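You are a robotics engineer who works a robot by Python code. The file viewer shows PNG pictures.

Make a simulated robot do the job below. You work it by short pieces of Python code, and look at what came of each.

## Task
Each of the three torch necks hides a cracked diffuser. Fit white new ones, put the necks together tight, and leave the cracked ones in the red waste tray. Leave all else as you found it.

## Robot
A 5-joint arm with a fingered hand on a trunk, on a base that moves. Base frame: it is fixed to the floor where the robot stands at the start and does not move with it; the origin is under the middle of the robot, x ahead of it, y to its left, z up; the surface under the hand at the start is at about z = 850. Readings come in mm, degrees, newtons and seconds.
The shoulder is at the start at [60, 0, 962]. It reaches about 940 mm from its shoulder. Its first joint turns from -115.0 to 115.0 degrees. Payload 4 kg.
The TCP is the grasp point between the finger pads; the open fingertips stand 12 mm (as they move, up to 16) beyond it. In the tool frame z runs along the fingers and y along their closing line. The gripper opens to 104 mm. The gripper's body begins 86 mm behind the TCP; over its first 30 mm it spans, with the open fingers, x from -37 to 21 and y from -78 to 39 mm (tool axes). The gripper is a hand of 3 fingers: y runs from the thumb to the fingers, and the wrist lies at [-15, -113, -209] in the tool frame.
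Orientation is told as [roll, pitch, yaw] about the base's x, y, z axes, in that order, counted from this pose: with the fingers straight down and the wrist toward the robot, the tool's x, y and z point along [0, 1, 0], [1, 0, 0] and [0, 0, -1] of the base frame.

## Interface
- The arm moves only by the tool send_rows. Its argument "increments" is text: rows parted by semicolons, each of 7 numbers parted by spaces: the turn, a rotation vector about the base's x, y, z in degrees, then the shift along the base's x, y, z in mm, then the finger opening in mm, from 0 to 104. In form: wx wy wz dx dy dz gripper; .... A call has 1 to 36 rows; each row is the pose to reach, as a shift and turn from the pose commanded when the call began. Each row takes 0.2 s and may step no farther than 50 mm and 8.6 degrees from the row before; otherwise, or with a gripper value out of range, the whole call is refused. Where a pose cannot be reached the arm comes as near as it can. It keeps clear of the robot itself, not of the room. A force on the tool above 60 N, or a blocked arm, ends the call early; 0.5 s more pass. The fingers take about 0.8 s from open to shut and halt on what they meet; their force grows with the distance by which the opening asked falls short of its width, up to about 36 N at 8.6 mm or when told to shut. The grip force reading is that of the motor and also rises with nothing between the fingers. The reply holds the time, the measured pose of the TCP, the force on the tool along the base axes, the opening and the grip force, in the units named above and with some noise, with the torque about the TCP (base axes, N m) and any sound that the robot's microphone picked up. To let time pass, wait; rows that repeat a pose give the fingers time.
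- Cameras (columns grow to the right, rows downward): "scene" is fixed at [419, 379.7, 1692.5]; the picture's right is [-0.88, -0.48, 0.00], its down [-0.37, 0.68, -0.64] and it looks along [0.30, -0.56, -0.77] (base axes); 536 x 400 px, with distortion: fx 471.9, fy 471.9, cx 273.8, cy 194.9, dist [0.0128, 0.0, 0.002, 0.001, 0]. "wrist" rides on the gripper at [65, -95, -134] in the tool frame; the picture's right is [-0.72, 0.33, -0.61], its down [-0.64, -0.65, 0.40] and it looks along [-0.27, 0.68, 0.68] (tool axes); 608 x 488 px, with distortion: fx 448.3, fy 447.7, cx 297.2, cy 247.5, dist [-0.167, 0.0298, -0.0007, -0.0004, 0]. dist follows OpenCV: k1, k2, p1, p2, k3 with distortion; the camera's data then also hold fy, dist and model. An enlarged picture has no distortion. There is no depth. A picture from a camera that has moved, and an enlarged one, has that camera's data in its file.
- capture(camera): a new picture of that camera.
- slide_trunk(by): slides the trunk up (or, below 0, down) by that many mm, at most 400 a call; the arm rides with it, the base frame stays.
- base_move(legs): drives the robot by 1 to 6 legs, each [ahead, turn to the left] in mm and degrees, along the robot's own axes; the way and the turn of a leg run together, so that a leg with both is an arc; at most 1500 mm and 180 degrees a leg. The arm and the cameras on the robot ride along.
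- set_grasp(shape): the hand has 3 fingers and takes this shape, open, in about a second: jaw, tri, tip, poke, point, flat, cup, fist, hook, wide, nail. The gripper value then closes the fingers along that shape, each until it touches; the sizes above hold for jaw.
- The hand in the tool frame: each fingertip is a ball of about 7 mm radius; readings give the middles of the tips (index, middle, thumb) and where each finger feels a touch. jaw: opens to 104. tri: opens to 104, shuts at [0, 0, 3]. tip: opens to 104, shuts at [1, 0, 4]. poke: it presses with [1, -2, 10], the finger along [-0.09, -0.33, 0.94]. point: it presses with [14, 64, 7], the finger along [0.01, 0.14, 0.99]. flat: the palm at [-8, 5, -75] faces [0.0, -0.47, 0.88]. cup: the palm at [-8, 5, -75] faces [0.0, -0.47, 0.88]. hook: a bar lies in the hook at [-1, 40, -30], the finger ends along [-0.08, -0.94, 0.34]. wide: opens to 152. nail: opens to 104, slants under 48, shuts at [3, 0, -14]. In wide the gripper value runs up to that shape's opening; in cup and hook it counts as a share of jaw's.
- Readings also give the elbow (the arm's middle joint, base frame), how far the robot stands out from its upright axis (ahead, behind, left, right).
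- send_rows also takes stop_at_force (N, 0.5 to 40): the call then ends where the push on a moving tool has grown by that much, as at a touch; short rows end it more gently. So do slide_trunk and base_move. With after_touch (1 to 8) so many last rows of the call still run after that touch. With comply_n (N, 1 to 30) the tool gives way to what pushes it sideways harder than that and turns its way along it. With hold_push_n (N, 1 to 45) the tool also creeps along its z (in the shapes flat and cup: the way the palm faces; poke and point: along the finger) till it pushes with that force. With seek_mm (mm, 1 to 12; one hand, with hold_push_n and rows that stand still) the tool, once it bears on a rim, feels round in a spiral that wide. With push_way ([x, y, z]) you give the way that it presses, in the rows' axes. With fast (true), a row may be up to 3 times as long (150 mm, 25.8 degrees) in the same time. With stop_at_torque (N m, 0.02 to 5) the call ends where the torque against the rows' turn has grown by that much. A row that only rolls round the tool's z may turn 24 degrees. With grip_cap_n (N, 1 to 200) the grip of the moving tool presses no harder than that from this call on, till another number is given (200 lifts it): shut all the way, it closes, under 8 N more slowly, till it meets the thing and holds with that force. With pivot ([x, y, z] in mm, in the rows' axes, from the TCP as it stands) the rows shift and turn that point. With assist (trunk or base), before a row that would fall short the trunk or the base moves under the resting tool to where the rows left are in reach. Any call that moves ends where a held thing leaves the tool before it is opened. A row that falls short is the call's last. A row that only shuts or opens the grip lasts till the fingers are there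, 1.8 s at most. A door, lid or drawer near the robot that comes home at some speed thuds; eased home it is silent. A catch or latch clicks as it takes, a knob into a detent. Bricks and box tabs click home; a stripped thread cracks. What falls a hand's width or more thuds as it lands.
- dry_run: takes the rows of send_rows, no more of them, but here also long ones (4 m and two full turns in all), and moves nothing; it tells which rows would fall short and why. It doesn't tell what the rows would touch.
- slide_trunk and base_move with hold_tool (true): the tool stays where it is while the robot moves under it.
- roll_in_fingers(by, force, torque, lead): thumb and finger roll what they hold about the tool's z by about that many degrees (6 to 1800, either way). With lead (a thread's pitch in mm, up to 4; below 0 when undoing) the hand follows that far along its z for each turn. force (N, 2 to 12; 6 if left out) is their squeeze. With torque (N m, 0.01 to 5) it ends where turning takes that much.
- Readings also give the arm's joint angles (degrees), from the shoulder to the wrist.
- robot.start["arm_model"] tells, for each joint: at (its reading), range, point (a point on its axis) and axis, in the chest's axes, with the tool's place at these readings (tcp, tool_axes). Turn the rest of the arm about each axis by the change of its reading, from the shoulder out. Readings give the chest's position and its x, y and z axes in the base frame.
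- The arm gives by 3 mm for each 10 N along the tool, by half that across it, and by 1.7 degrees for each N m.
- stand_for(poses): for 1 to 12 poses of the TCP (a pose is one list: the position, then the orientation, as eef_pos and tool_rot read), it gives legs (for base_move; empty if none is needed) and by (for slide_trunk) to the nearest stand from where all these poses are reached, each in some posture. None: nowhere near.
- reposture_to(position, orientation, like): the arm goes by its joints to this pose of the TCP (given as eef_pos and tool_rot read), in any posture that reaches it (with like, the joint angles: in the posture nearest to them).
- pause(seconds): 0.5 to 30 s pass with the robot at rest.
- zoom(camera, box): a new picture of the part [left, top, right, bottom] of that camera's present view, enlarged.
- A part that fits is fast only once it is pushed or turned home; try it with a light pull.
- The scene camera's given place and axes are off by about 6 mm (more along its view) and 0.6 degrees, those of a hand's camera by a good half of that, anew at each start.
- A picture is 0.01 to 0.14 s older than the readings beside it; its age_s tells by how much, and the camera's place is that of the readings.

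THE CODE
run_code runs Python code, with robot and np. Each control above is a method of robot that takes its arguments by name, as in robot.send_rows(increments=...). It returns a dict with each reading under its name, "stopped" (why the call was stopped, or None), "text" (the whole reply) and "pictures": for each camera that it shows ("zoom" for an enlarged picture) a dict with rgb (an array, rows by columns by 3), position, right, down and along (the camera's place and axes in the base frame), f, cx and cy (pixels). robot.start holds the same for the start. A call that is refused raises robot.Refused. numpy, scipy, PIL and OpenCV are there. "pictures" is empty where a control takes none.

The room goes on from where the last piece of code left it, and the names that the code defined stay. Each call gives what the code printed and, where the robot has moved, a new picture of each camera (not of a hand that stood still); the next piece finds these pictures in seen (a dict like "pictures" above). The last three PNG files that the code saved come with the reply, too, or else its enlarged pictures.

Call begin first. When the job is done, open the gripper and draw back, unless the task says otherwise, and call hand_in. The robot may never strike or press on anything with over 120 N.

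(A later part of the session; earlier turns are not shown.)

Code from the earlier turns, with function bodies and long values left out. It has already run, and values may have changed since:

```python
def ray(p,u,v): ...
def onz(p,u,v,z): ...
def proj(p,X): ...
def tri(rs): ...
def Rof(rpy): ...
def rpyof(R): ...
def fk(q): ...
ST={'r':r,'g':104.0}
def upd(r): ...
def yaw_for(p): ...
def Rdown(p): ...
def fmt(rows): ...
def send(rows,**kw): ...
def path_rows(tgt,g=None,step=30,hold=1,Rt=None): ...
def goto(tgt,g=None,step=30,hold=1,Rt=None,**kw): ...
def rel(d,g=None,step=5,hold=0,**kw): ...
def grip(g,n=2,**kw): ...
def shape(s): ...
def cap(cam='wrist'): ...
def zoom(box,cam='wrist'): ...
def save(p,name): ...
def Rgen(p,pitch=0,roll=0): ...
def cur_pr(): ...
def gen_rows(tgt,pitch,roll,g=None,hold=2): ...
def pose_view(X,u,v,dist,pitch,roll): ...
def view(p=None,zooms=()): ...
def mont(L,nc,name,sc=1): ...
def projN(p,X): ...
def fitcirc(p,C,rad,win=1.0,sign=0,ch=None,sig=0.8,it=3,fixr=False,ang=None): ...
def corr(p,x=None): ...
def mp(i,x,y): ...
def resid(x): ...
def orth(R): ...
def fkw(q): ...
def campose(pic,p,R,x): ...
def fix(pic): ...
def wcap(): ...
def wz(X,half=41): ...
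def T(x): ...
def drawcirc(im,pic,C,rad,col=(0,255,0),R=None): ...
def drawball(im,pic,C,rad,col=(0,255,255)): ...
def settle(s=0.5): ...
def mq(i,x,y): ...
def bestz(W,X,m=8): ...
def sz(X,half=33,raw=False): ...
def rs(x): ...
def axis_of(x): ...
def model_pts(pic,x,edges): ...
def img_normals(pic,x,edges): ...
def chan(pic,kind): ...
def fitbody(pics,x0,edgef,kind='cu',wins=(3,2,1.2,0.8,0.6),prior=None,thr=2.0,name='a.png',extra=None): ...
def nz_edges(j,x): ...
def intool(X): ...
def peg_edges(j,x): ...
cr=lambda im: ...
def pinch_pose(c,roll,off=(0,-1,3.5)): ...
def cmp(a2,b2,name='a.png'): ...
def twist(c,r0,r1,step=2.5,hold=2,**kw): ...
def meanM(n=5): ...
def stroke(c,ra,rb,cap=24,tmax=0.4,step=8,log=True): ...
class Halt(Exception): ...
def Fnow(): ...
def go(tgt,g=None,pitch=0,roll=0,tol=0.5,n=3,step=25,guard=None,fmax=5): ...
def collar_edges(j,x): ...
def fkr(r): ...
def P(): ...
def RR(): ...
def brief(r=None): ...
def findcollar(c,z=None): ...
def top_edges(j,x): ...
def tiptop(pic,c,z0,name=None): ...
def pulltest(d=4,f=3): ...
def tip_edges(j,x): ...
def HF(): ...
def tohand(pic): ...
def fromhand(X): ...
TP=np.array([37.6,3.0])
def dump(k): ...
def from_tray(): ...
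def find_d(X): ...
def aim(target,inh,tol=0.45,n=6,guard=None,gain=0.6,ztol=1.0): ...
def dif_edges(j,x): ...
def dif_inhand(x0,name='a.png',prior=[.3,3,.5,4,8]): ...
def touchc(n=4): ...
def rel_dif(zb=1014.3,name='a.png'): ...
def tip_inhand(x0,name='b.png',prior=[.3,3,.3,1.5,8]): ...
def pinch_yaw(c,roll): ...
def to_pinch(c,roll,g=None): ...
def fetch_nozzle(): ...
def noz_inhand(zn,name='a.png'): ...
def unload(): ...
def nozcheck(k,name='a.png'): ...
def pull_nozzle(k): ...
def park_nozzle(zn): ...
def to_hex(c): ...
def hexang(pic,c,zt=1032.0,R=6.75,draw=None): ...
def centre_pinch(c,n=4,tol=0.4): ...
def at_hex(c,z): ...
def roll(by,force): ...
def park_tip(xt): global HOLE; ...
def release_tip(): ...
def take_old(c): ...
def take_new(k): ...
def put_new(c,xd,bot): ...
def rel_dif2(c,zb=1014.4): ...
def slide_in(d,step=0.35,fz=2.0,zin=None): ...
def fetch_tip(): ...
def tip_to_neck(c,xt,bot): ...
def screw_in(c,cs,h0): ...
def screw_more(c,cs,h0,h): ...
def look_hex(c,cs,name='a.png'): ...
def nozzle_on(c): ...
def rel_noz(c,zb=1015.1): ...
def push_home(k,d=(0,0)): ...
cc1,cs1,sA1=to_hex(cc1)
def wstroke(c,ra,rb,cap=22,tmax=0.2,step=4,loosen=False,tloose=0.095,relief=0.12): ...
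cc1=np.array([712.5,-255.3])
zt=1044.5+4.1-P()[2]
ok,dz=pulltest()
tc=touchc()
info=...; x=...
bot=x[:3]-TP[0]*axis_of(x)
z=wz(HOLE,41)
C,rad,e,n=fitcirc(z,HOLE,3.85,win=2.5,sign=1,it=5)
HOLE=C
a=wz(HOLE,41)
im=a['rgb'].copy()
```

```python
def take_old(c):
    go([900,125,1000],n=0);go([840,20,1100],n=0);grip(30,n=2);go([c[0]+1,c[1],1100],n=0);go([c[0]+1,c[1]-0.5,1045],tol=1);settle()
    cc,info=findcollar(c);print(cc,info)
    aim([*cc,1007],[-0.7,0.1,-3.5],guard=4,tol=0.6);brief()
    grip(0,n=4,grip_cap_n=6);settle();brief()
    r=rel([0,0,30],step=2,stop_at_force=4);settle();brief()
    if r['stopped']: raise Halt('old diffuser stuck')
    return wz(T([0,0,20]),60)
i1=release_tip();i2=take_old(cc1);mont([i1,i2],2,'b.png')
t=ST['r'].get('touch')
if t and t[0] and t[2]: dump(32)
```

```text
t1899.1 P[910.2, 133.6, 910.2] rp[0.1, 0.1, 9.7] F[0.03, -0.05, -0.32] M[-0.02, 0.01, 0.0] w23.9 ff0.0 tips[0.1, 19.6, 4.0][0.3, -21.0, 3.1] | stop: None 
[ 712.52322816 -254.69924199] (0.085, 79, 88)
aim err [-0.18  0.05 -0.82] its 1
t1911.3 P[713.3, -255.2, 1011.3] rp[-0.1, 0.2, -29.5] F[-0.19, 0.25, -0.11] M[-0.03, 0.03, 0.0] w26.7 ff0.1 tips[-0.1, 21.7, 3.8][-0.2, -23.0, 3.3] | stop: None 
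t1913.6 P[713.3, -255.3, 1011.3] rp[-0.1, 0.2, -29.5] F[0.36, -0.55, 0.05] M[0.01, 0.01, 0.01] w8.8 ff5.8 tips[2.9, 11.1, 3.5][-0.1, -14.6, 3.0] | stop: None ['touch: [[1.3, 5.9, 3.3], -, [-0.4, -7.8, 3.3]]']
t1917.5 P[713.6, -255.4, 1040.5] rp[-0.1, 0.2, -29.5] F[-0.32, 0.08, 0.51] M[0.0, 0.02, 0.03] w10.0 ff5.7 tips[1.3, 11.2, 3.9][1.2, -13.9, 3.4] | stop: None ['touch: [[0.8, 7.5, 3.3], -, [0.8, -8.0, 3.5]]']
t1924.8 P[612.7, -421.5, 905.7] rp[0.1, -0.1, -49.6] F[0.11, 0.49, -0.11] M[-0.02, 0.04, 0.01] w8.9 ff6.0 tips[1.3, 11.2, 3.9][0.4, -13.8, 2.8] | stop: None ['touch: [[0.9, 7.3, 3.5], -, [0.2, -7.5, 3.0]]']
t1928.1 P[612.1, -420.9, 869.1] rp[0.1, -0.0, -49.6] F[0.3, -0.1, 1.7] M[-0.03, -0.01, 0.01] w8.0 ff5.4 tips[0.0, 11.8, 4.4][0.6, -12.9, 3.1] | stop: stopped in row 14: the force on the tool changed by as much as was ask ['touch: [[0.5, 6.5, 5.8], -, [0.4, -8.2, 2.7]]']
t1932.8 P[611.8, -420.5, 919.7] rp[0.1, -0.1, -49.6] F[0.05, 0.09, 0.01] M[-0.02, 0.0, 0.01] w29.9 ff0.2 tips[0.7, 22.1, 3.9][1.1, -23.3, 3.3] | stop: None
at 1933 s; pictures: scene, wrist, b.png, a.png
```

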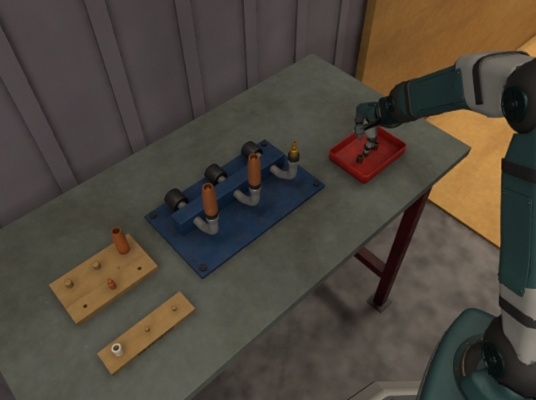

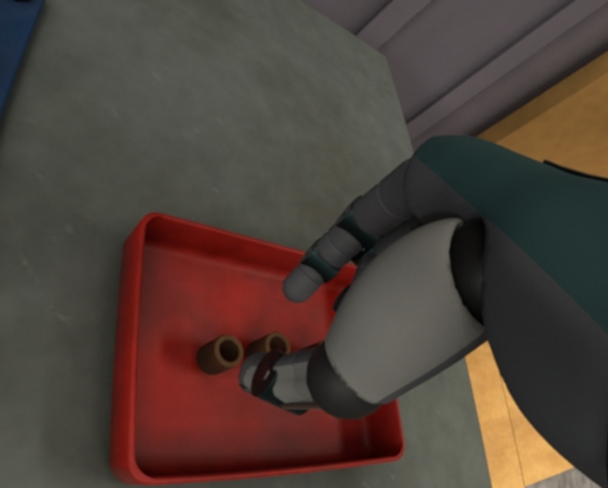

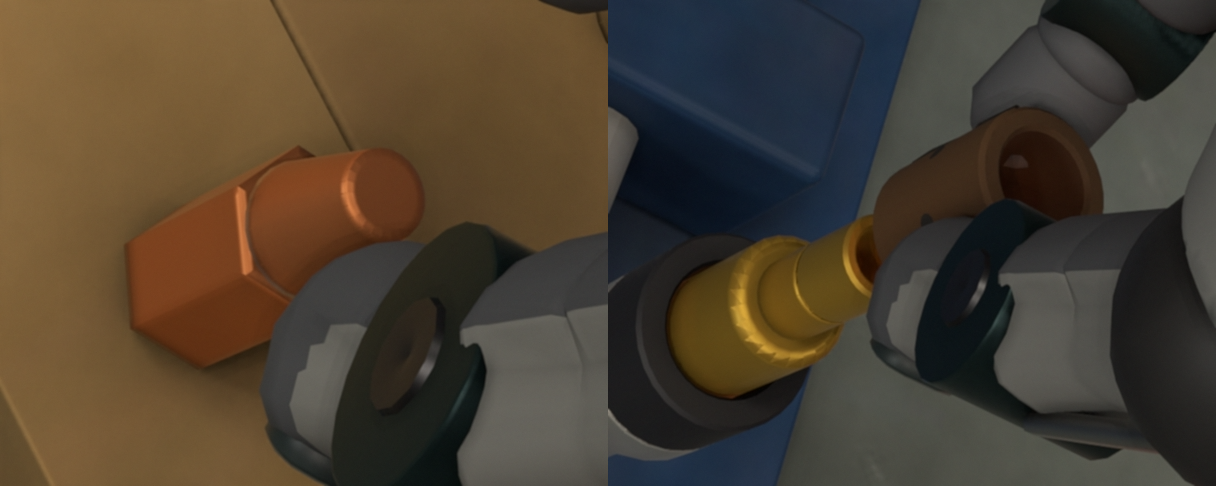

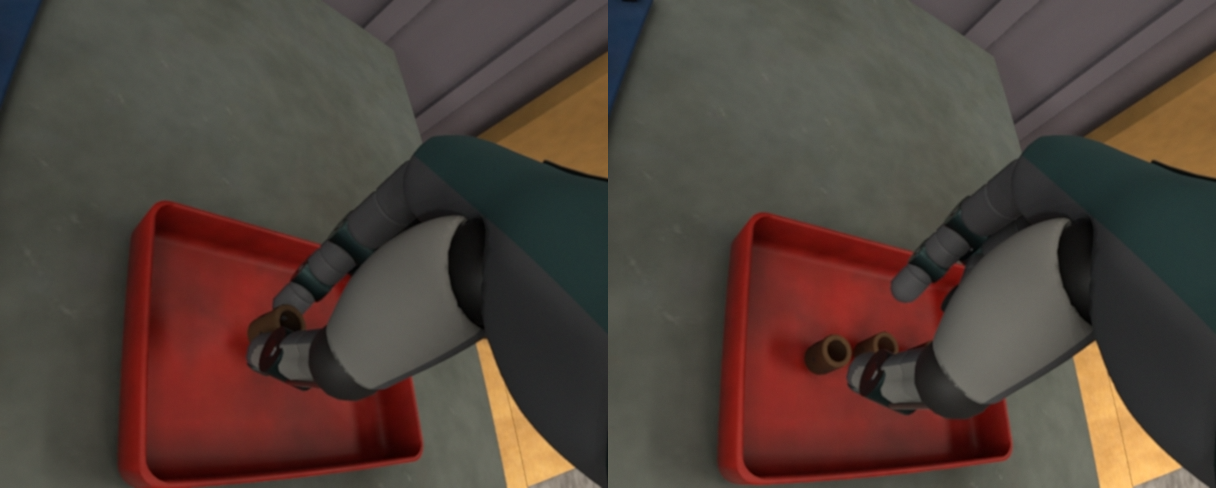

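```python
zg,xd,bot=take_new('d3')
if ST['r']['finger_force']>4:
    CUR=cc1=np.array([712.5,-255.1])
    p=P();go([p[0],p[1],1000],n=0,step=20);go([p[0],p[1]-40,1100],n=0,step=20)
    xd,bot=put_new(cc1,xd,bot)
    if fromhand(bot)[2]>1000: o=rel_dif2(cc1)
```

```text
diffuser [813.82 228.5  881.7 ] 5.37 0.030200420625387192 90
[814.22 228.36 881.7   -0.     0.  ] (0.048, 77, 80)
aim err [ 0.41  0.53 -0.09] its 5
t1953.9 P[814.5, 228.1, 877.8] rp[0.1, -0.2, 19.8] F[-0.02, 0.01, 0.01] M[0.01, -0.02, -0.01] w28.1 ff0.2 tips[-0.4, 20.6, 3.8][-0.1, -21.3, 1.9] | stop: None 
t1956.3 P[814.4, 228.1, 877.7] rp[0.1, -0.2, 19.8] F[0.47, 0.25, -0.39] M[0.01, -0.02, 0.0] w11.3 ff2.8 tips[0.2, 12.4, 3.7][0.0, -14.1, 2.8] | stop: None ['touch: [[0.6, 7.6, 3.7], -, [-1.1, -8.4, 2.9]]']
top over TCP 3.9704725596349135
t1959.9 P[815.8, 228.5, 903.2] rp[0.1, -0.2, 19.8] F[-0.08, -0.23, 0.04] M[0.01, 0.02, -0.01] w11.3 ff2.7 tips[0.2, 12.4, 3.7][0.0, -14.1, 2.8] | stop: None ['touch: [[1.7, 7.0, 3.2], -, [-1.0, -8.1, 2.8]]']
[ 0.0125 -0.2     3.3625]
diffuser in hand [-0.27 -0.13  4.47  1.61  1.94] (0.039, 55, 61) bottom [ -0.83  -0.81 -15.83]
at 1962 s; pictures: scene, wrist, a.png
```

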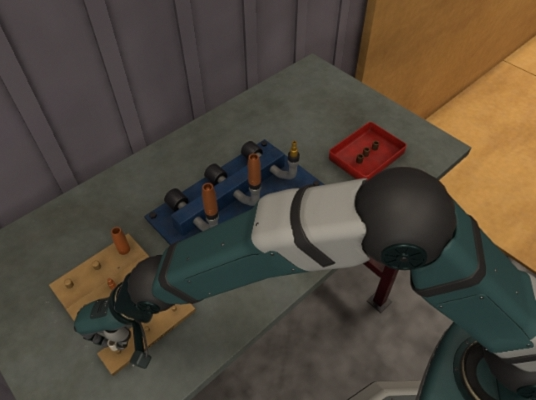

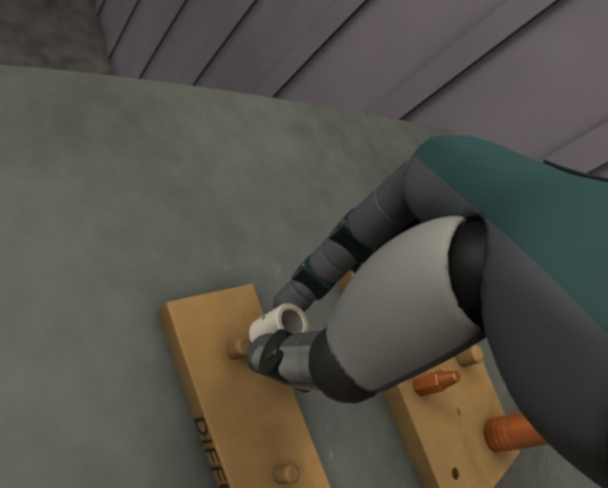

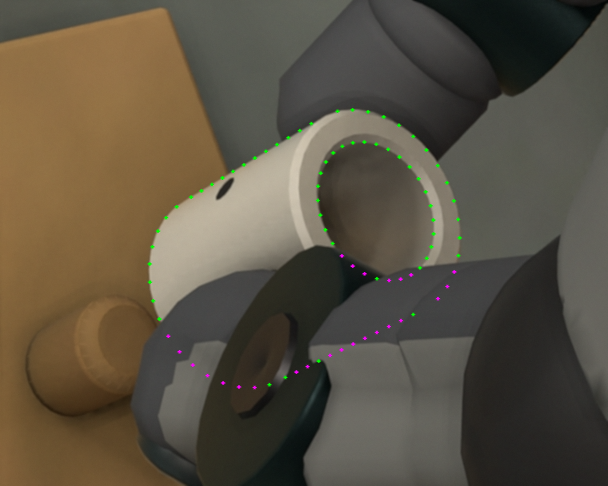

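```python
grip(0,n=4,grip_cap_n=7);settle();brief();print(touchc())
xd,bot=dif_inhand([-0.3,0.3,zg,0,0],prior=[.5,3,.3,4,8])
```

```text
t1963.5 P[815.8, 228.5, 903.2] rp[0.1, -0.2, 19.8] F[0.11, 0.45, -0.04] M[-0.03, 0.01, -0.01] w11.3 ff3.3 tips[0.2, 12.4, 3.7][0.0, -14.1, 2.8] | stop: None ['touch: [[1.1, 7.4, 4.1], -, [-1.0, -7.7, 3.4]]']
[-0.1375 -0.35    3.525 ]
diffuser in hand [-0.28 -0.13  4.48  1.58  1.89] (0.029, 57, 60) bottom [ -0.84  -0.8  -15.82]
at 1966 s; pictures: scene, wrist, a.png
```

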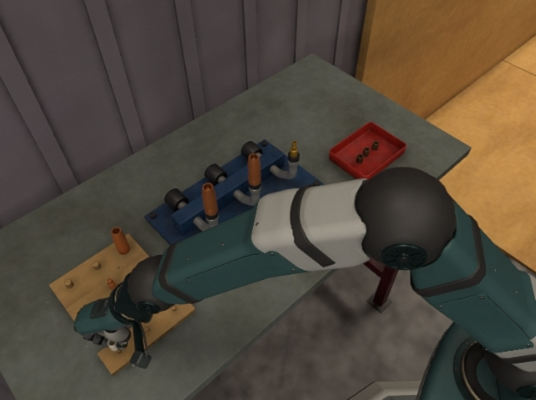

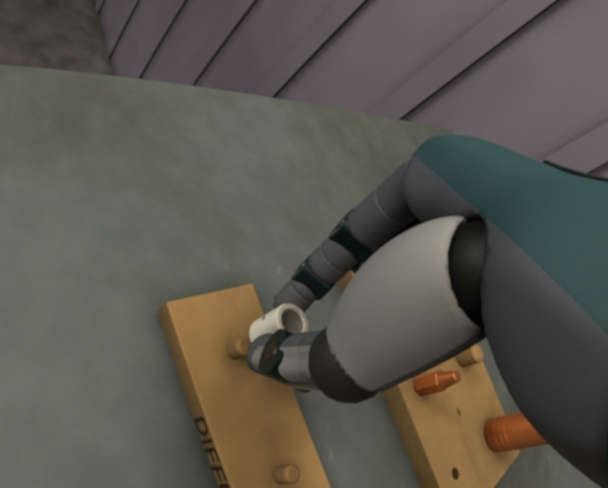

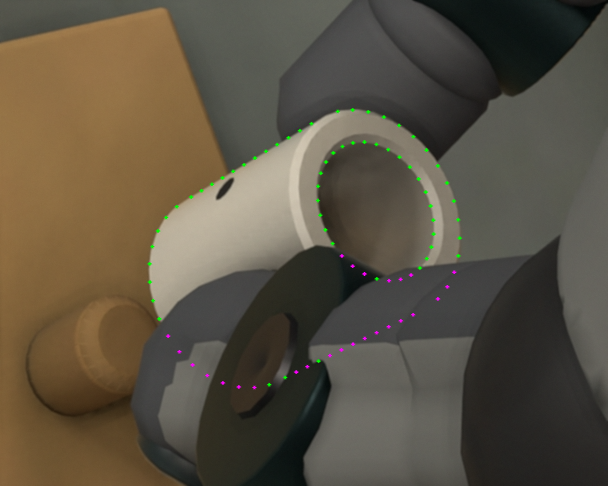

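```python
print(P(), Fnow())
```

```text
[815.77421461 228.53932862 903.11685396] [-0.3  -0.28 -0.13]
at 1966 s; pictures: none, as the robot has not moved
```

```python
CUR=cc1=np.array([712.5,-255.1]); c=cc1
p=P(); go([p[0],p[1],1000],n=0,step=20); go([p[0],p[1]-40,1100],n=0,step=20)
go([c[0]+1,c[1],1100],n=0,step=20)
aim([c[0],c[1],1030],bot,tol=1);brief()
xd,bot=dif_inhand([*xd[:3],0,0],name='b.png',prior=[.5,3,.2,4,8])
cc,info=findcollar(c);print(cc,info)
mont([wz([*c,1015],55),sz([*c,1015])],2,'a.png')
```

```text
aim err [ 0.18 -0.69 -0.82] its 3
t1976.7 P[713.5, -254.1, 1046.6] rp[0.0, 0.2, -29.5] F[0.14, 0.02, -0.34] M[0.02, -0.01, 0.01] w11.3 ff3.1 tips[1.4, 12.0, 4.1][0.0, -14.1, 2.8] | stop: None ['touch: [[0.8, 7.3, 4.7], -, [0.2, -8.6, 3.1]]']
diffuser in hand [-0.24 -0.16  4.51  1.82  1.63] (0.027, 58, 60) bottom [ -0.88  -0.74 -15.79]
[ 712.37295869 -254.6769607 ] (0.071, 83, 88)
at 1977 s; pictures: scene, wrist, b.png, a.png
```

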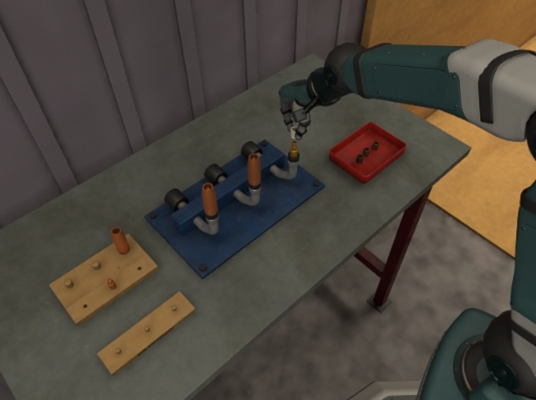

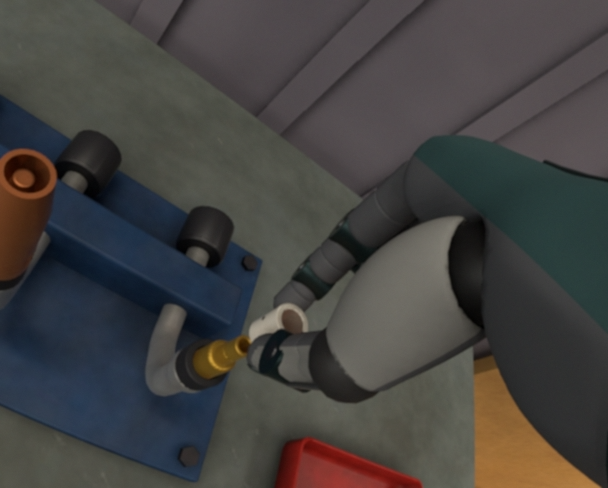

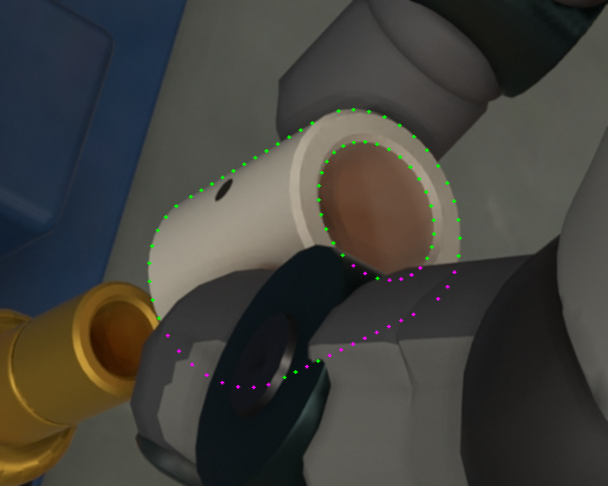

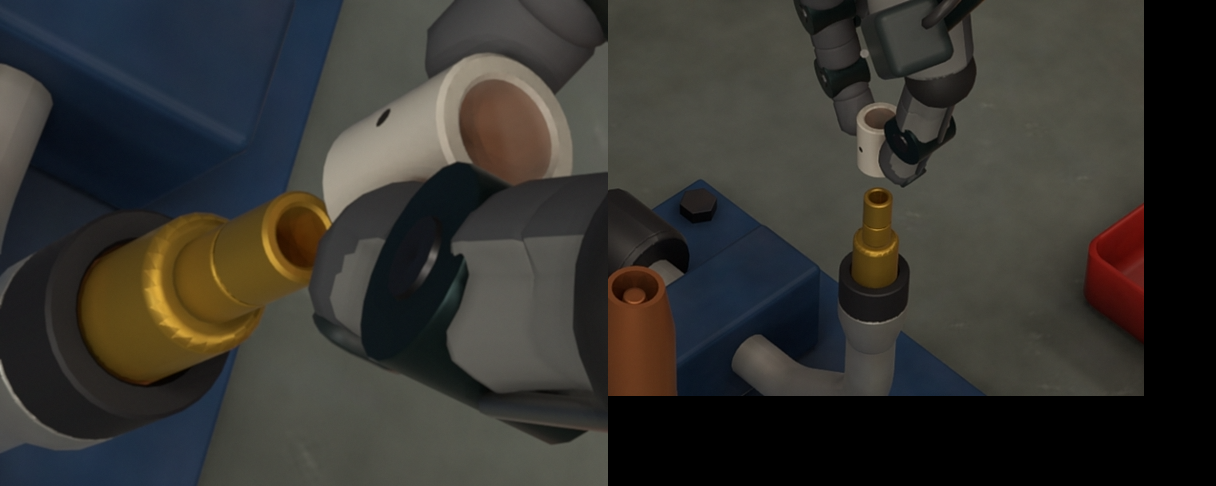

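```python
aim([*cc,1017],bot,tol=0.35);cc,info=findcollar(c);print(cc,'off',(fromhand(bot)[:2]-cc).round(2))
r=rel([0,0,-27],step=1,stop_at_force=2);settle();brief();print('bottom at',fromhand(bot).round(1))
mont([wz([*c,1005],45),sz([*c,1005])],2,'a.png')
```

```text
aim err [-0.39  0.08  1.35] its 2
[ 712.61340519 -254.71226192] off [ 0.15 -0.05]
t1984.9 P[713.6, -254.5, 1009.4] rp[-0.1, -0.2, -29.3] F[0.32, -0.29, 1.56] M[0.0, -0.05, -0.02] w11.2 ff2.8 tips[0.3, 11.3, 3.8][0.0, -14.1, 2.8] | stop: None ['touch: [[0.2, 7.1, 3.8], -, [-0.1, -8.5, 3.1]]']
bottom at [ 712.5 -254.8  993.6]
at 1985 s; pictures: scene, wrist, a.png
```

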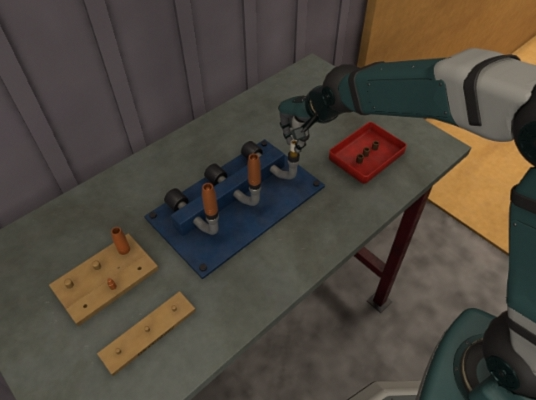

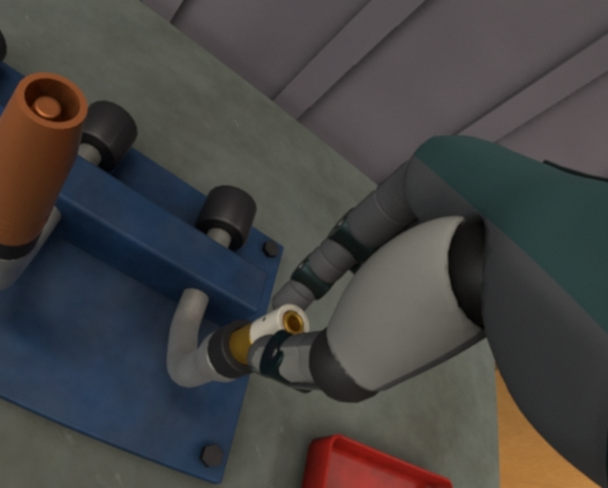

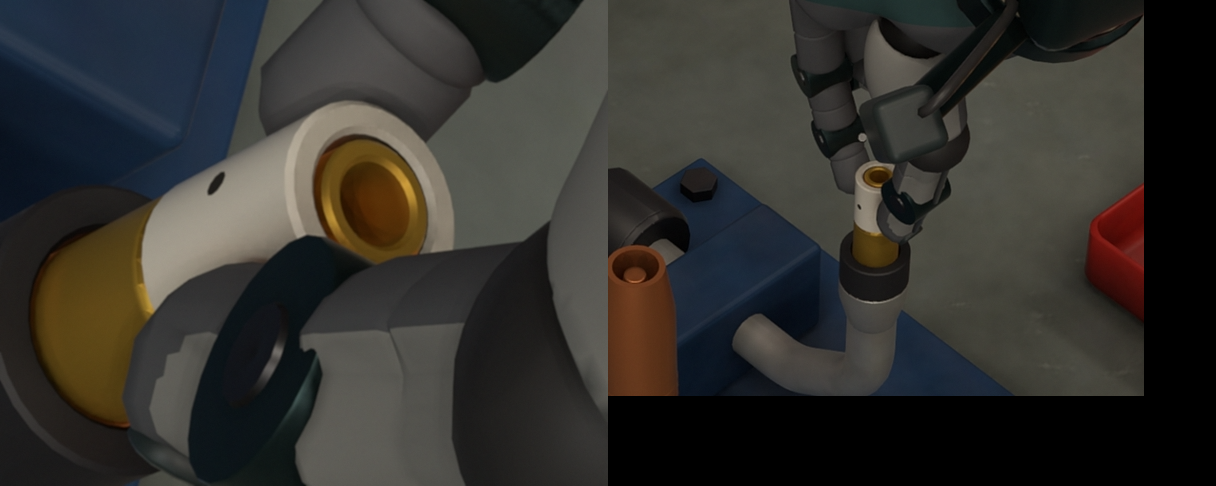

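```python
rel([0,0,1],step=1)
grip(22,n=2);grip(28,n=2);rel([0,0,35],step=5,hold=1);brief()
s1=sz([*c,1005]); w1=wz([*c,1005],45)
zt=fetch_tip();tc=touchc();print(tc)
xt,bot=tip_inhand([tc[1],0.8,zt,0,0])
mont([w1,s1],2,'a.png')
```

```text
t1994.0 P[714.4, -254.9, 1044.9] rp[-0.1, -0.2, -29.3] F[-0.2, -0.1, 0.2] M[-0.01, 0.0, 0.02] w23.6 ff0.1 tips[0.2, 19.1, 5.0][-1.0, -22.9, 3.2] | stop: None 
[906.95 133.84 894.6   -0.    -0.  ] (0.018, 29, 30)
aim err [ 0.02 -0.82  0.76] its 5
t2010.5 P[907.8, 134.3, 879.2] rp[-0.0, 0.2, 9.9] F[-0.26, -0.42, -0.39] M[0.02, 0.0, 0.0] w23.3 ff0.1 tips[-0.3, 17.8, 4.3][-0.4, -19.4, 3.0] | stop: None 
t2013.0 P[908.3, 134.4, 879.4] rp[-0.0, 0.1, 9.9] F[0.47, 0.07, -0.21] M[0.05, -0.02, 0.0] w6.7 ff7.5 tips[0.4, 10.4, 3.6][0.2, -12.2, 3.1] | stop: None ['touch: [[1.6, 6.2, 4.1], -, [1.2, -5.4, 2.9]]']
top over TCP 15.167518989599557
t2017.1 P[907.6, 134.3, 902.5] rp[-0.0, 0.2, 9.9] F[0.01, -0.23, -0.25] M[0.01, 0.01, 0.0] w5.0 ff6.8 tips[0.4, 10.4, 3.6][1.1, -12.5, 2.9] | stop: None ['touch: [[0.6, 4.9, 3.9], -, [1.3, -6.3, 2.7]]']
[ 1.0375 -0.4625  3.475 ]
tip in hand [-1.35  0.34 15.13 -0.13  1.2 ] (0.045, 31, 35) bottom [ -1.26  -0.44 -22.46]
at 2019 s; pictures: scene, wrist, b.png, a.png
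```

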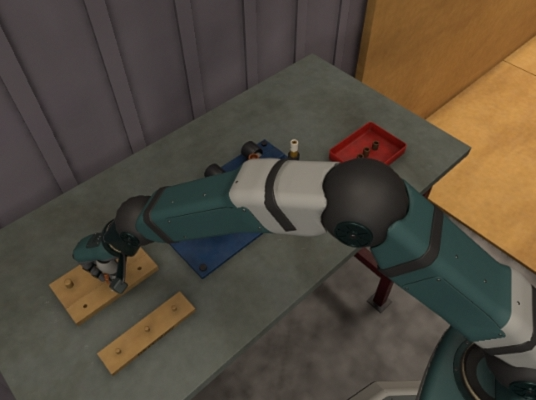

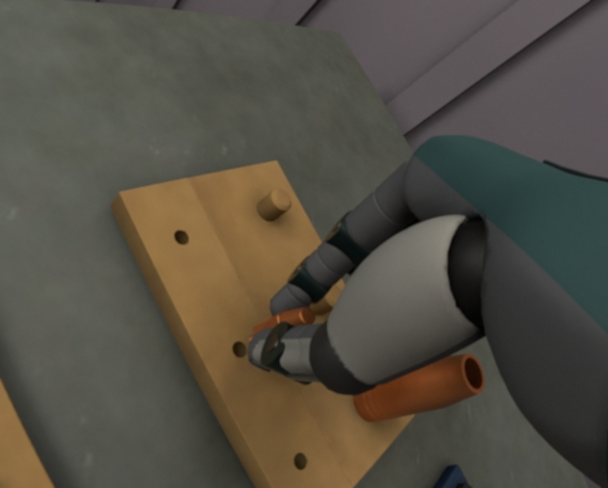

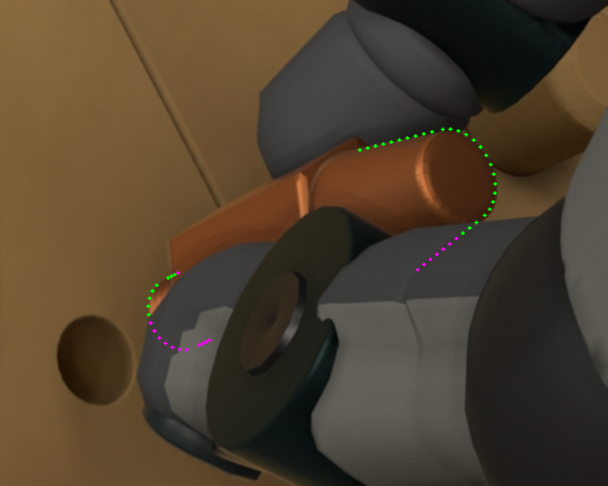

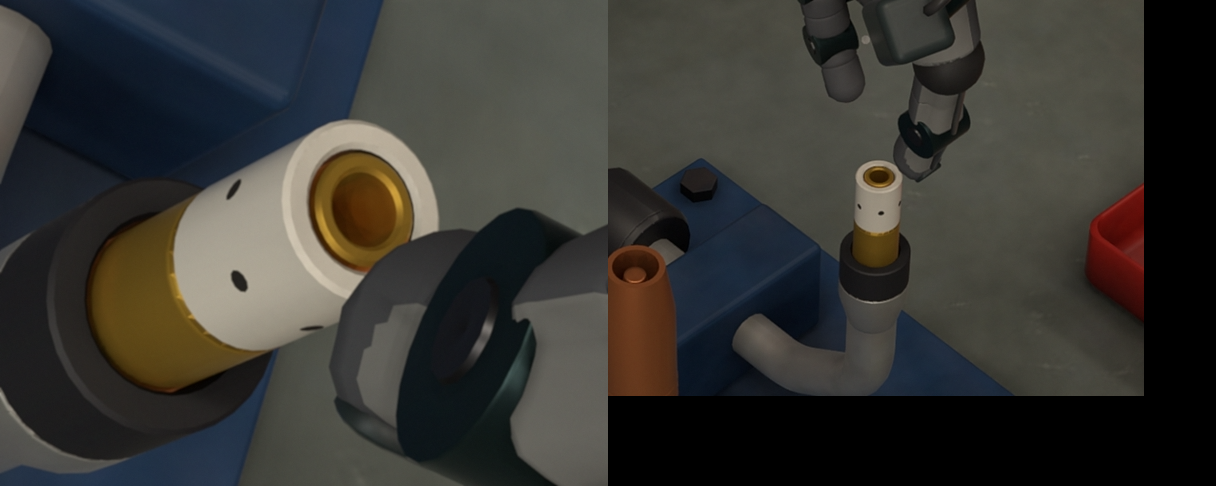

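```python
xt,bot=tip_to_neck(cc1,xt,bot)
s=sz([*cc1,1015]);print(tiptop(s,cs1,1048))
mont([wz([*cc1,1020],45),s],2,'a.png')
```

```text
aim err [ 0.33  0.09 -0.1 ] its 2
t2028.4 P[713.5, -255.4, 1052.6] rp[-0.1, 0.1, -29.4] F[-0.14, -0.15, 0.02] M[0.01, 0.02, 0.02] w5.2 ff7.0 tips[0.4, 10.4, 3.6][1.1, -12.5, 2.9] | stop: None ['touch: [[1.0, 6.2, 4.5], -, [0.9, -5.9, 2.2]]']
tip in hand [-1.36  0.22 15.14 -0.42  1.03] (0.042, 32, 34) bottom [ -1.09  -0.45 -22.45]
[ 712.11171759 -254.79561321] (0.09, 76, 88)
aim err [ 0.06  0.34 -0.83] its 2
off [-0.67  0.16]
t2033.0 P[712.5, -256.0, 1038.5] rp[-0.1, 0.1, -29.5] F[-0.12, 0.38, 1.17] M[-0.02, 0.04, 0.01] w5.2 ff6.8 tips[0.4, 10.4, 3.6][1.1, -12.5, 2.9] | stop: None ['touch: [[0.7, 5.7, 3.5], -, [1.0, -5.7, 2.5]]']
stem end [ 711.3 -255.9 1016.1]
(np.float64(1047.83), (0.16, 17, 24))
at 2033 s; pictures: scene, wrist, b.png, a.png
```

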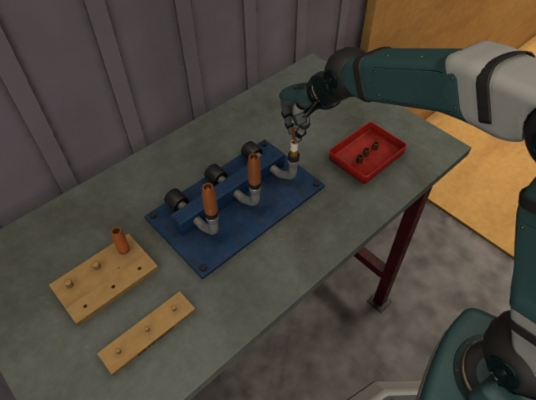

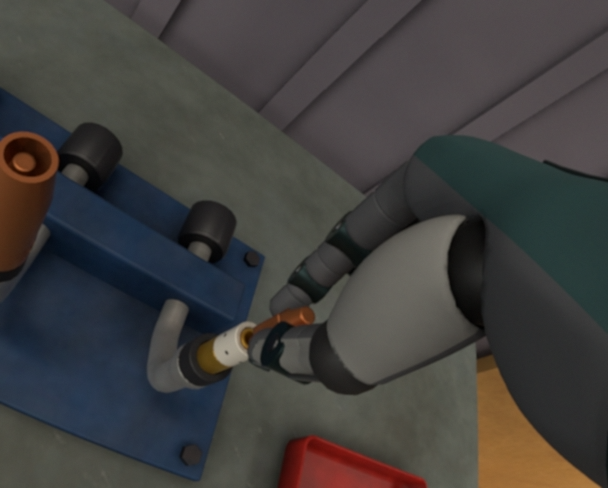

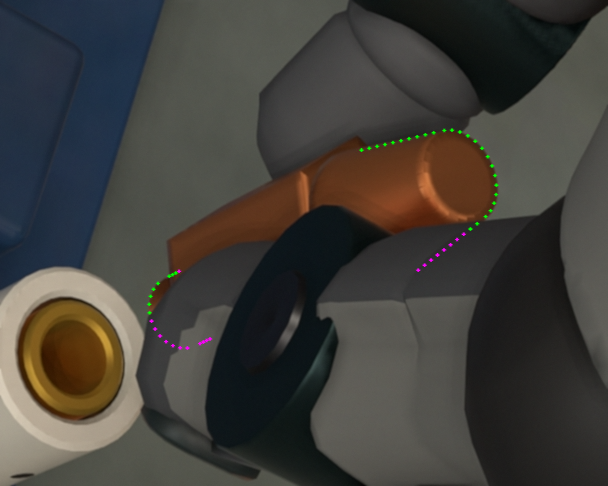

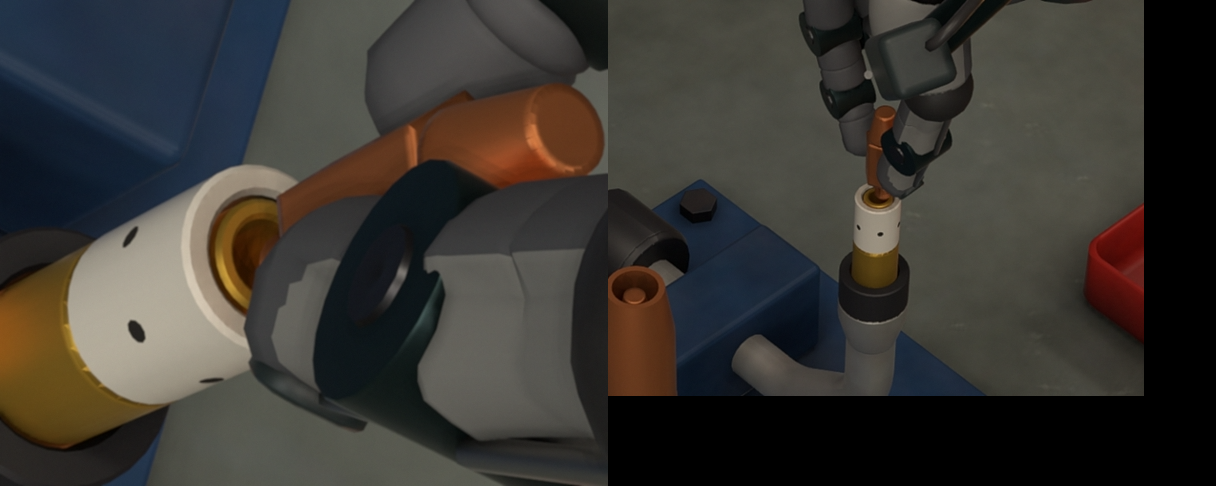

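```python
rel([0,0,2],step=1,hold=2);settle();cc,info=findcollar(cc1);print(cc,info,fromhand(bot).round(2))
tg=(cc+cc1)/2
d=tg-fromhand(bot)[:2];print('shift',d.round(2))
rel([d[0],d[1],0],step=0.5,hold=3);settle();print(fromhand(bot).round(2))
cc,info=findcollar(cc1);print(cc,info,'off',(fromhand(bot)[:2]-cc).round(2))
mont([wz([*cc1,1020],45),sz([*cc1,1015])],2,'a.png')
```

```text
[ 713.16432206 -254.55382154] (0.087, 78, 88) [ 712.13 -255.18 1017.5 ]
shift [0.7  0.35]
[ 712.55 -255.42 1018.65]
[ 712.70059618 -255.50359602] (0.087, 78, 88) off [-0.15  0.09]
at 2036 s; pictures: scene, wrist, a.png
```

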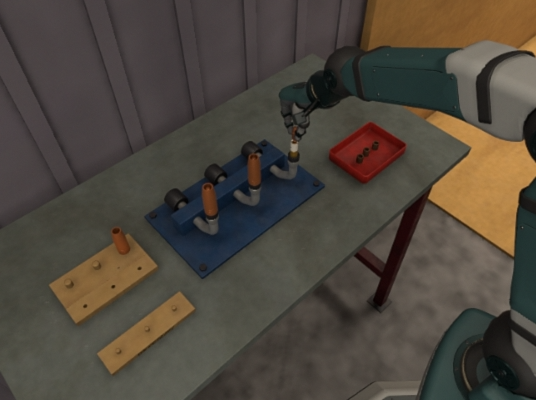

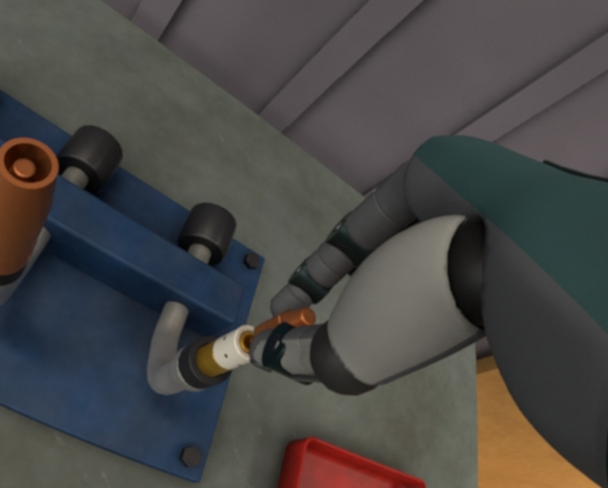

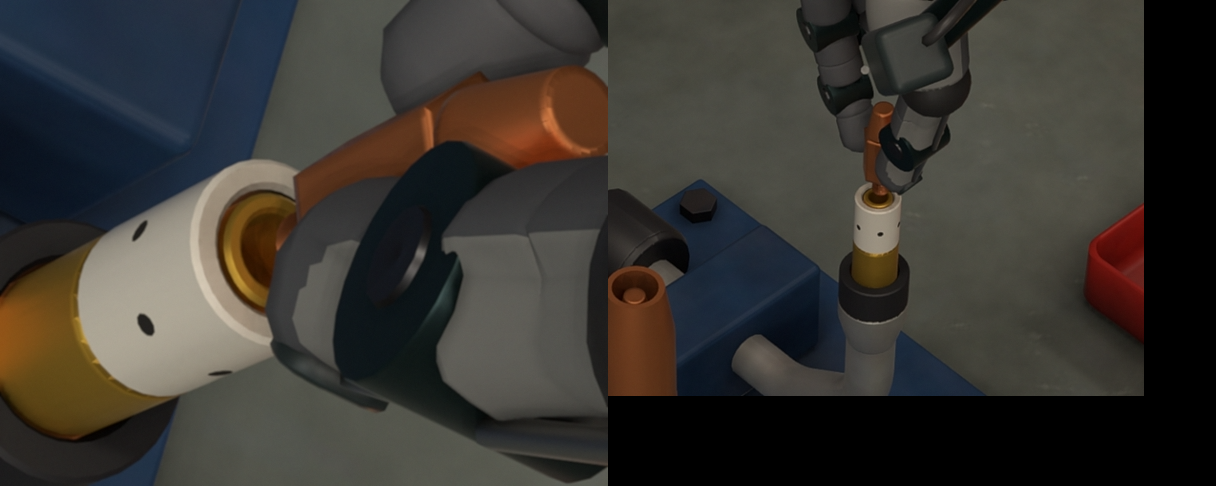

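```python
r=rel([0,0,-11],step=0.7,stop_at_force=2.5);settle();brief();print(r['stopped'],'stem end',fromhand(bot).round(1))
s=sz([*cc1,1015]);print(tiptop(s,cs1,1048))
mont([wz([*cc1,1020],45),s],2,'a.png')
```

```text
t2039.2 P[713.5, -254.9, 1034.4] rp[-0.1, 0.1, -29.4] F[0.9, 2.51, -0.83] M[0.01, -0.02, -0.02] w5.2 ff7.4 tips[0.4, 10.4, 3.6][0.6, -11.8, 3.0] | stop: None ['touch: [[0.8, 4.7, 3.9], -, [1.1, -6.8, 3.0]]']
stopped in row 11: the force on the tool changed by as much as was asked; the commanded pose now lies on the row's line, as far along as the tool got stem end [ 712.3 -254.8 1012. ]
(np.float64(1048.0), (0.044, 24, 28))
at 2039 s; pictures: scene, wrist, a.png
```

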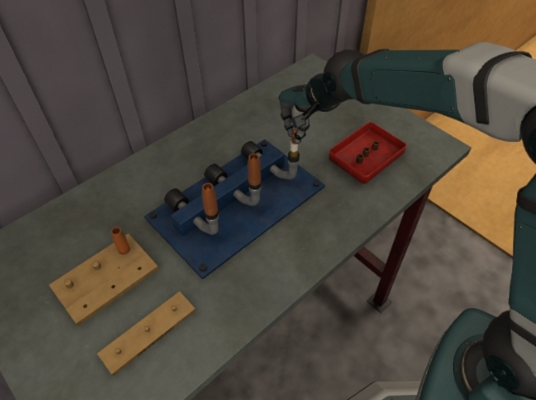

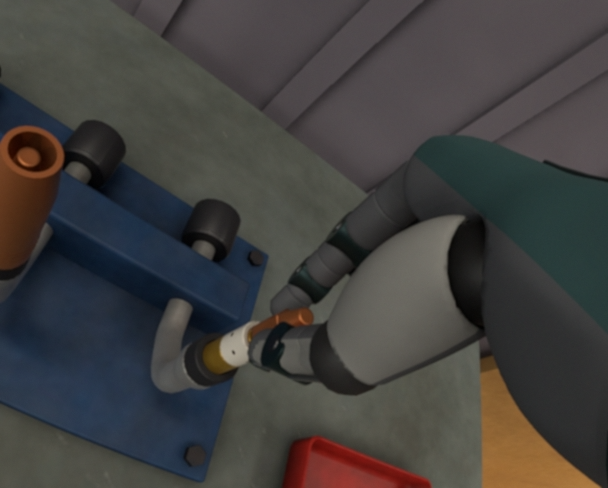

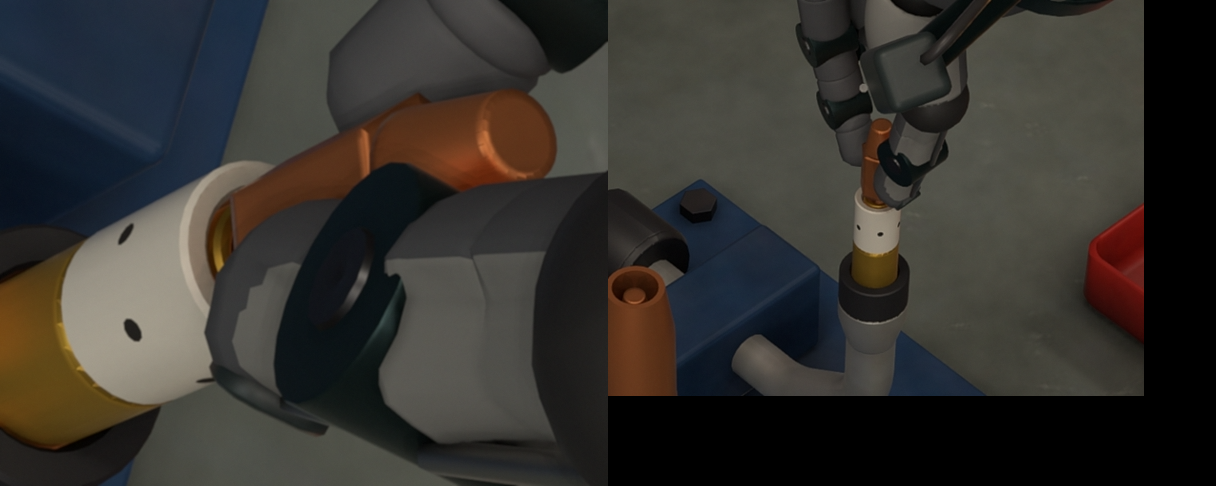

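```python
rel([0.15,0.45,0],step=0.5,hold=3);settle();print(Fnow().round(2),P().round(2))
try:
    h=screw_in(cc1,cs1,1044.18);print(h)
except Halt as e: print('HALT',e)
brief()
```

```text
[ 1.61  3.24 -1.33] [ 713.47 -254.97 1034.42]
t2051.3 P[713.8, -255.5, 1035.2] rp[-0.1, -0.0, -29.4] F[0.0, 0.3, 0.1] M[0.0, -0.02, 0.01] w11.6 ff0.0 tips[6.3, 12.8, 4.1][-5.9, -14.7, 3.3] | stop: None ['fingers rolled: 149.0', 'strokes: 5']
rise 3.37 (0.021, 30, 30)
aim err [ 0.64 -0.18 -0.8 ] its 1
t2058.3 P[712.5, -254.8, 1030.9] rp[-0.1, 0.1, -29.4] F[0.3, -0.3, 0.9] M[0.01, 0.04, 0.02] w15.8 ff0.1 tips[0.0, 15.6, 3.6][0.2, -17.1, 2.8] | stop: it turns too hard, or the strokes slip, at about 0.03 N m ['fingers rolled: 89.0', 'strokes: 2']
rise 2.77 (0.042, 29, 30) 41.0
aim err [ 0.02  0.32 -0.06] its 1
t2080.1 P[713.5, -255.3, 1032.8] rp[-0.1, -0.0, -29.4] F[0.7, -0.2, 0.1] M[0.02, -0.01, 0.02] w12.0 ff0.0 tips[7.1, 12.6, 4.5][-7.0, -15.5, 3.2] | stop: None ['fingers rolled: 361.0', 'strokes: 9']
rise 1.86 (0.036, 30, 30) 15.0
aim err [-0.06  0.27 -0.9 ] its 2
t2103.8 P[714.1, -255.6, 1029.9] rp[-0.1, -0.0, -29.4] F[-0.1, 0.2, -0.1] M[0.0, -0.01, 0.02] w14.0 ff0.0 tips[6.2, 14.2, 4.0][-6.2, -14.9, 4.1] | stop: None ['fingers rolled: 358.0', 'strokes: 10']
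rise 0.54 (0.037, 29, 30) 12.0
aim err [0.05 0.27 0.24] its 2
t2115.8 P[712.6, -255.9, 1029.3] rp[-0.2, 0.1, -29.4] F[0.0, 0.0, 0.4] M[0.01, 0.01, -0.01] w19.4 ff0.1 tips[1.4, 14.6, 3.9][1.5, -17.5, 3.5] | stop: it turns too hard, or the strokes slip, at about 0.09 N m ['fingers rolled: 158.0', 'strokes: 4']
rise 0.04 (0.03, 29, 30) 2.0
1044.22
t2116.3 P[712.5, -256.0, 1029.3] rp[-0.2, 0.1, -29.4] F[0.27, 0.11, 0.04] M[0.03, -0.02, 0.02] w19.5 ff0.1 tips[0.1, 15.1, 3.7][1.1, -16.3, 2.9] | stop: None
at 2116 s; pictures: scene, wrist, a.png
```

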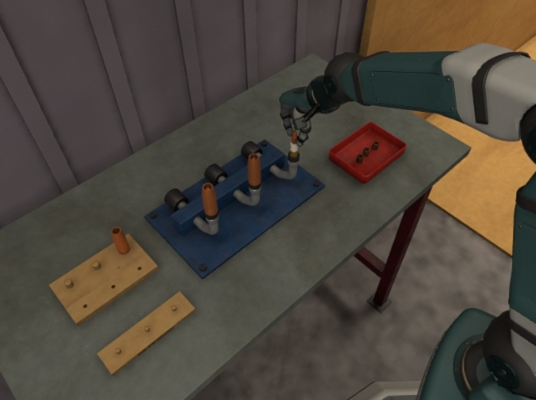

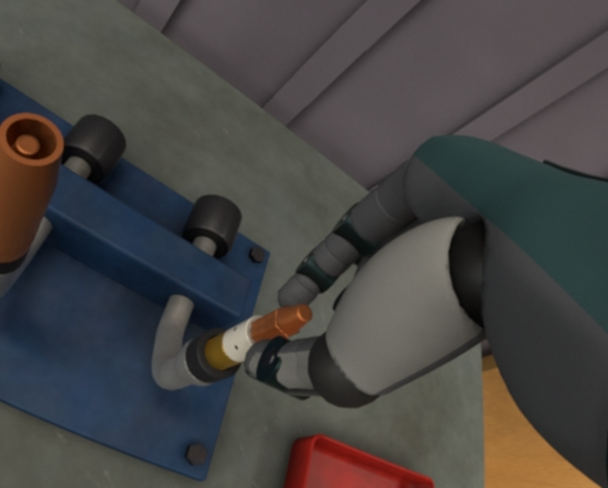

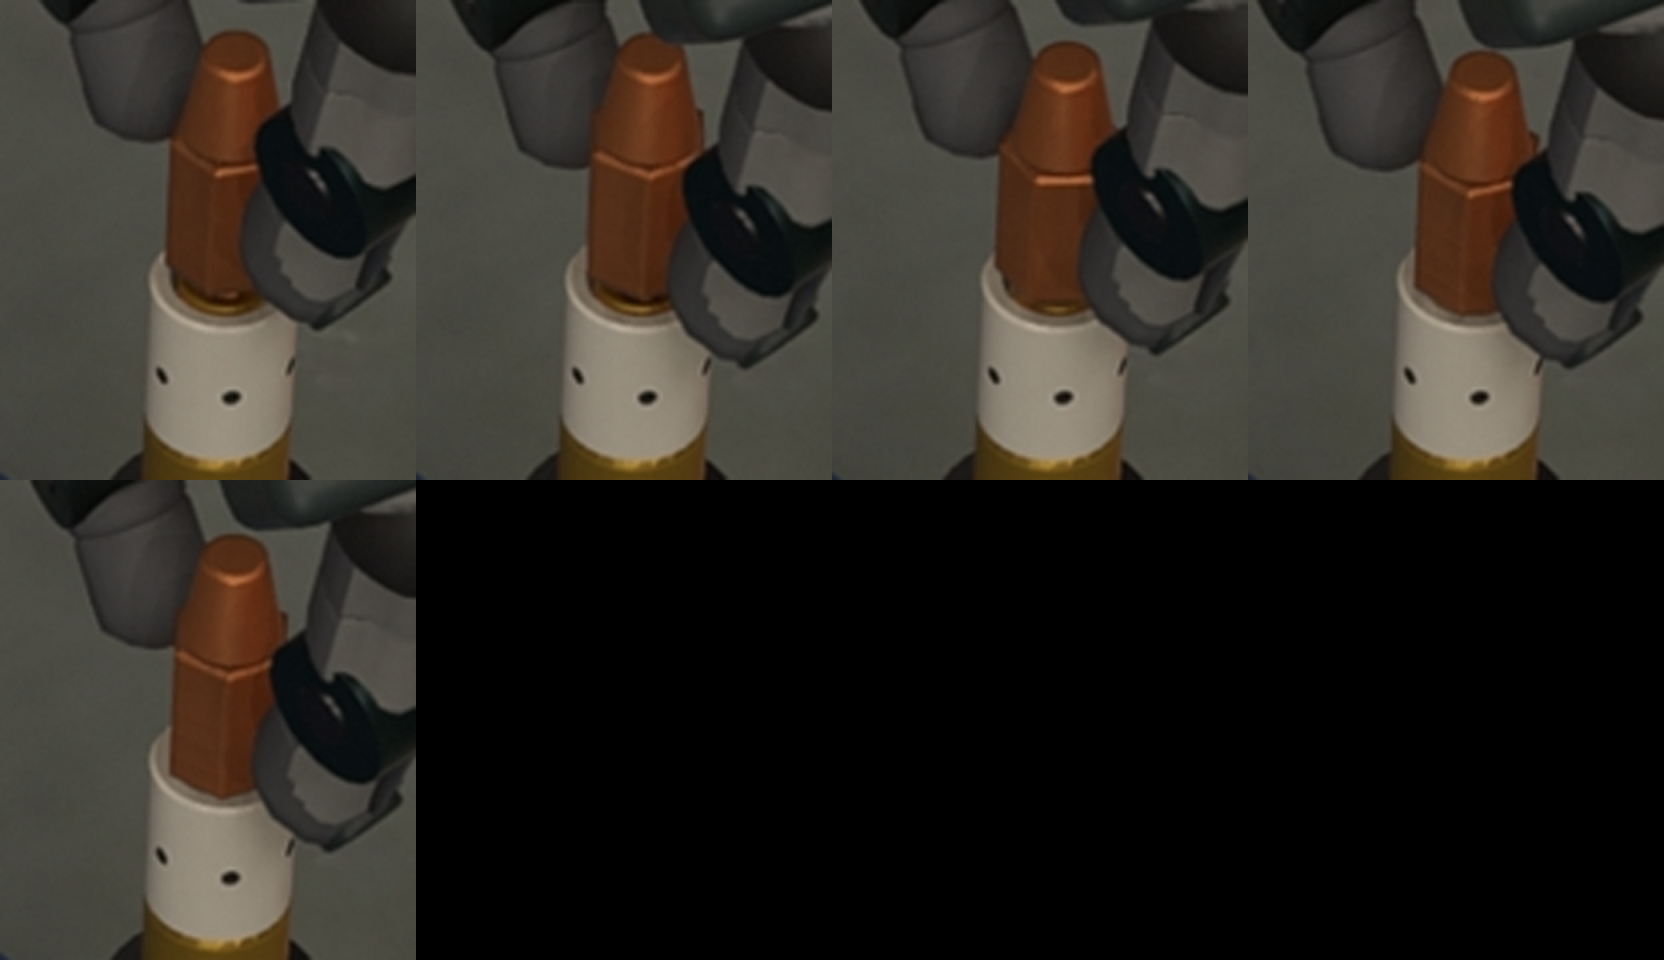

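```python
cN=[*cc1,1025.3]
grip(24,n=2,grip_cap_n=24); at_hex(cc1,1025.3)
roll(90,12); s=sz([*cc1,1015]);print(tiptop(s,cs1,1044.18),hexang(s,cs1,1032))
```

```text
aim err [ 0.32  0.02 -0.53] its 0
t2125.2 P[712.3, -256.1, 1029.3] rp[-0.2, 0.1, -29.5] F[-0.83, 0.29, 0.02] M[-0.04, 0.01, 0.01] w16.6 ff0.0 tips[-0.2, 14.2, 4.0][0.5, -15.8, 3.8] | stop: it turns too hard, or the strokes slip, at about 0.13 N m ['fingers rolled: 41.0', 'strokes: 2']
(np.float64(1044.19), (0.041, 30, 30)) 14.0
at 2126 s; pictures: scene, wrist, 2081_zoom.png
```

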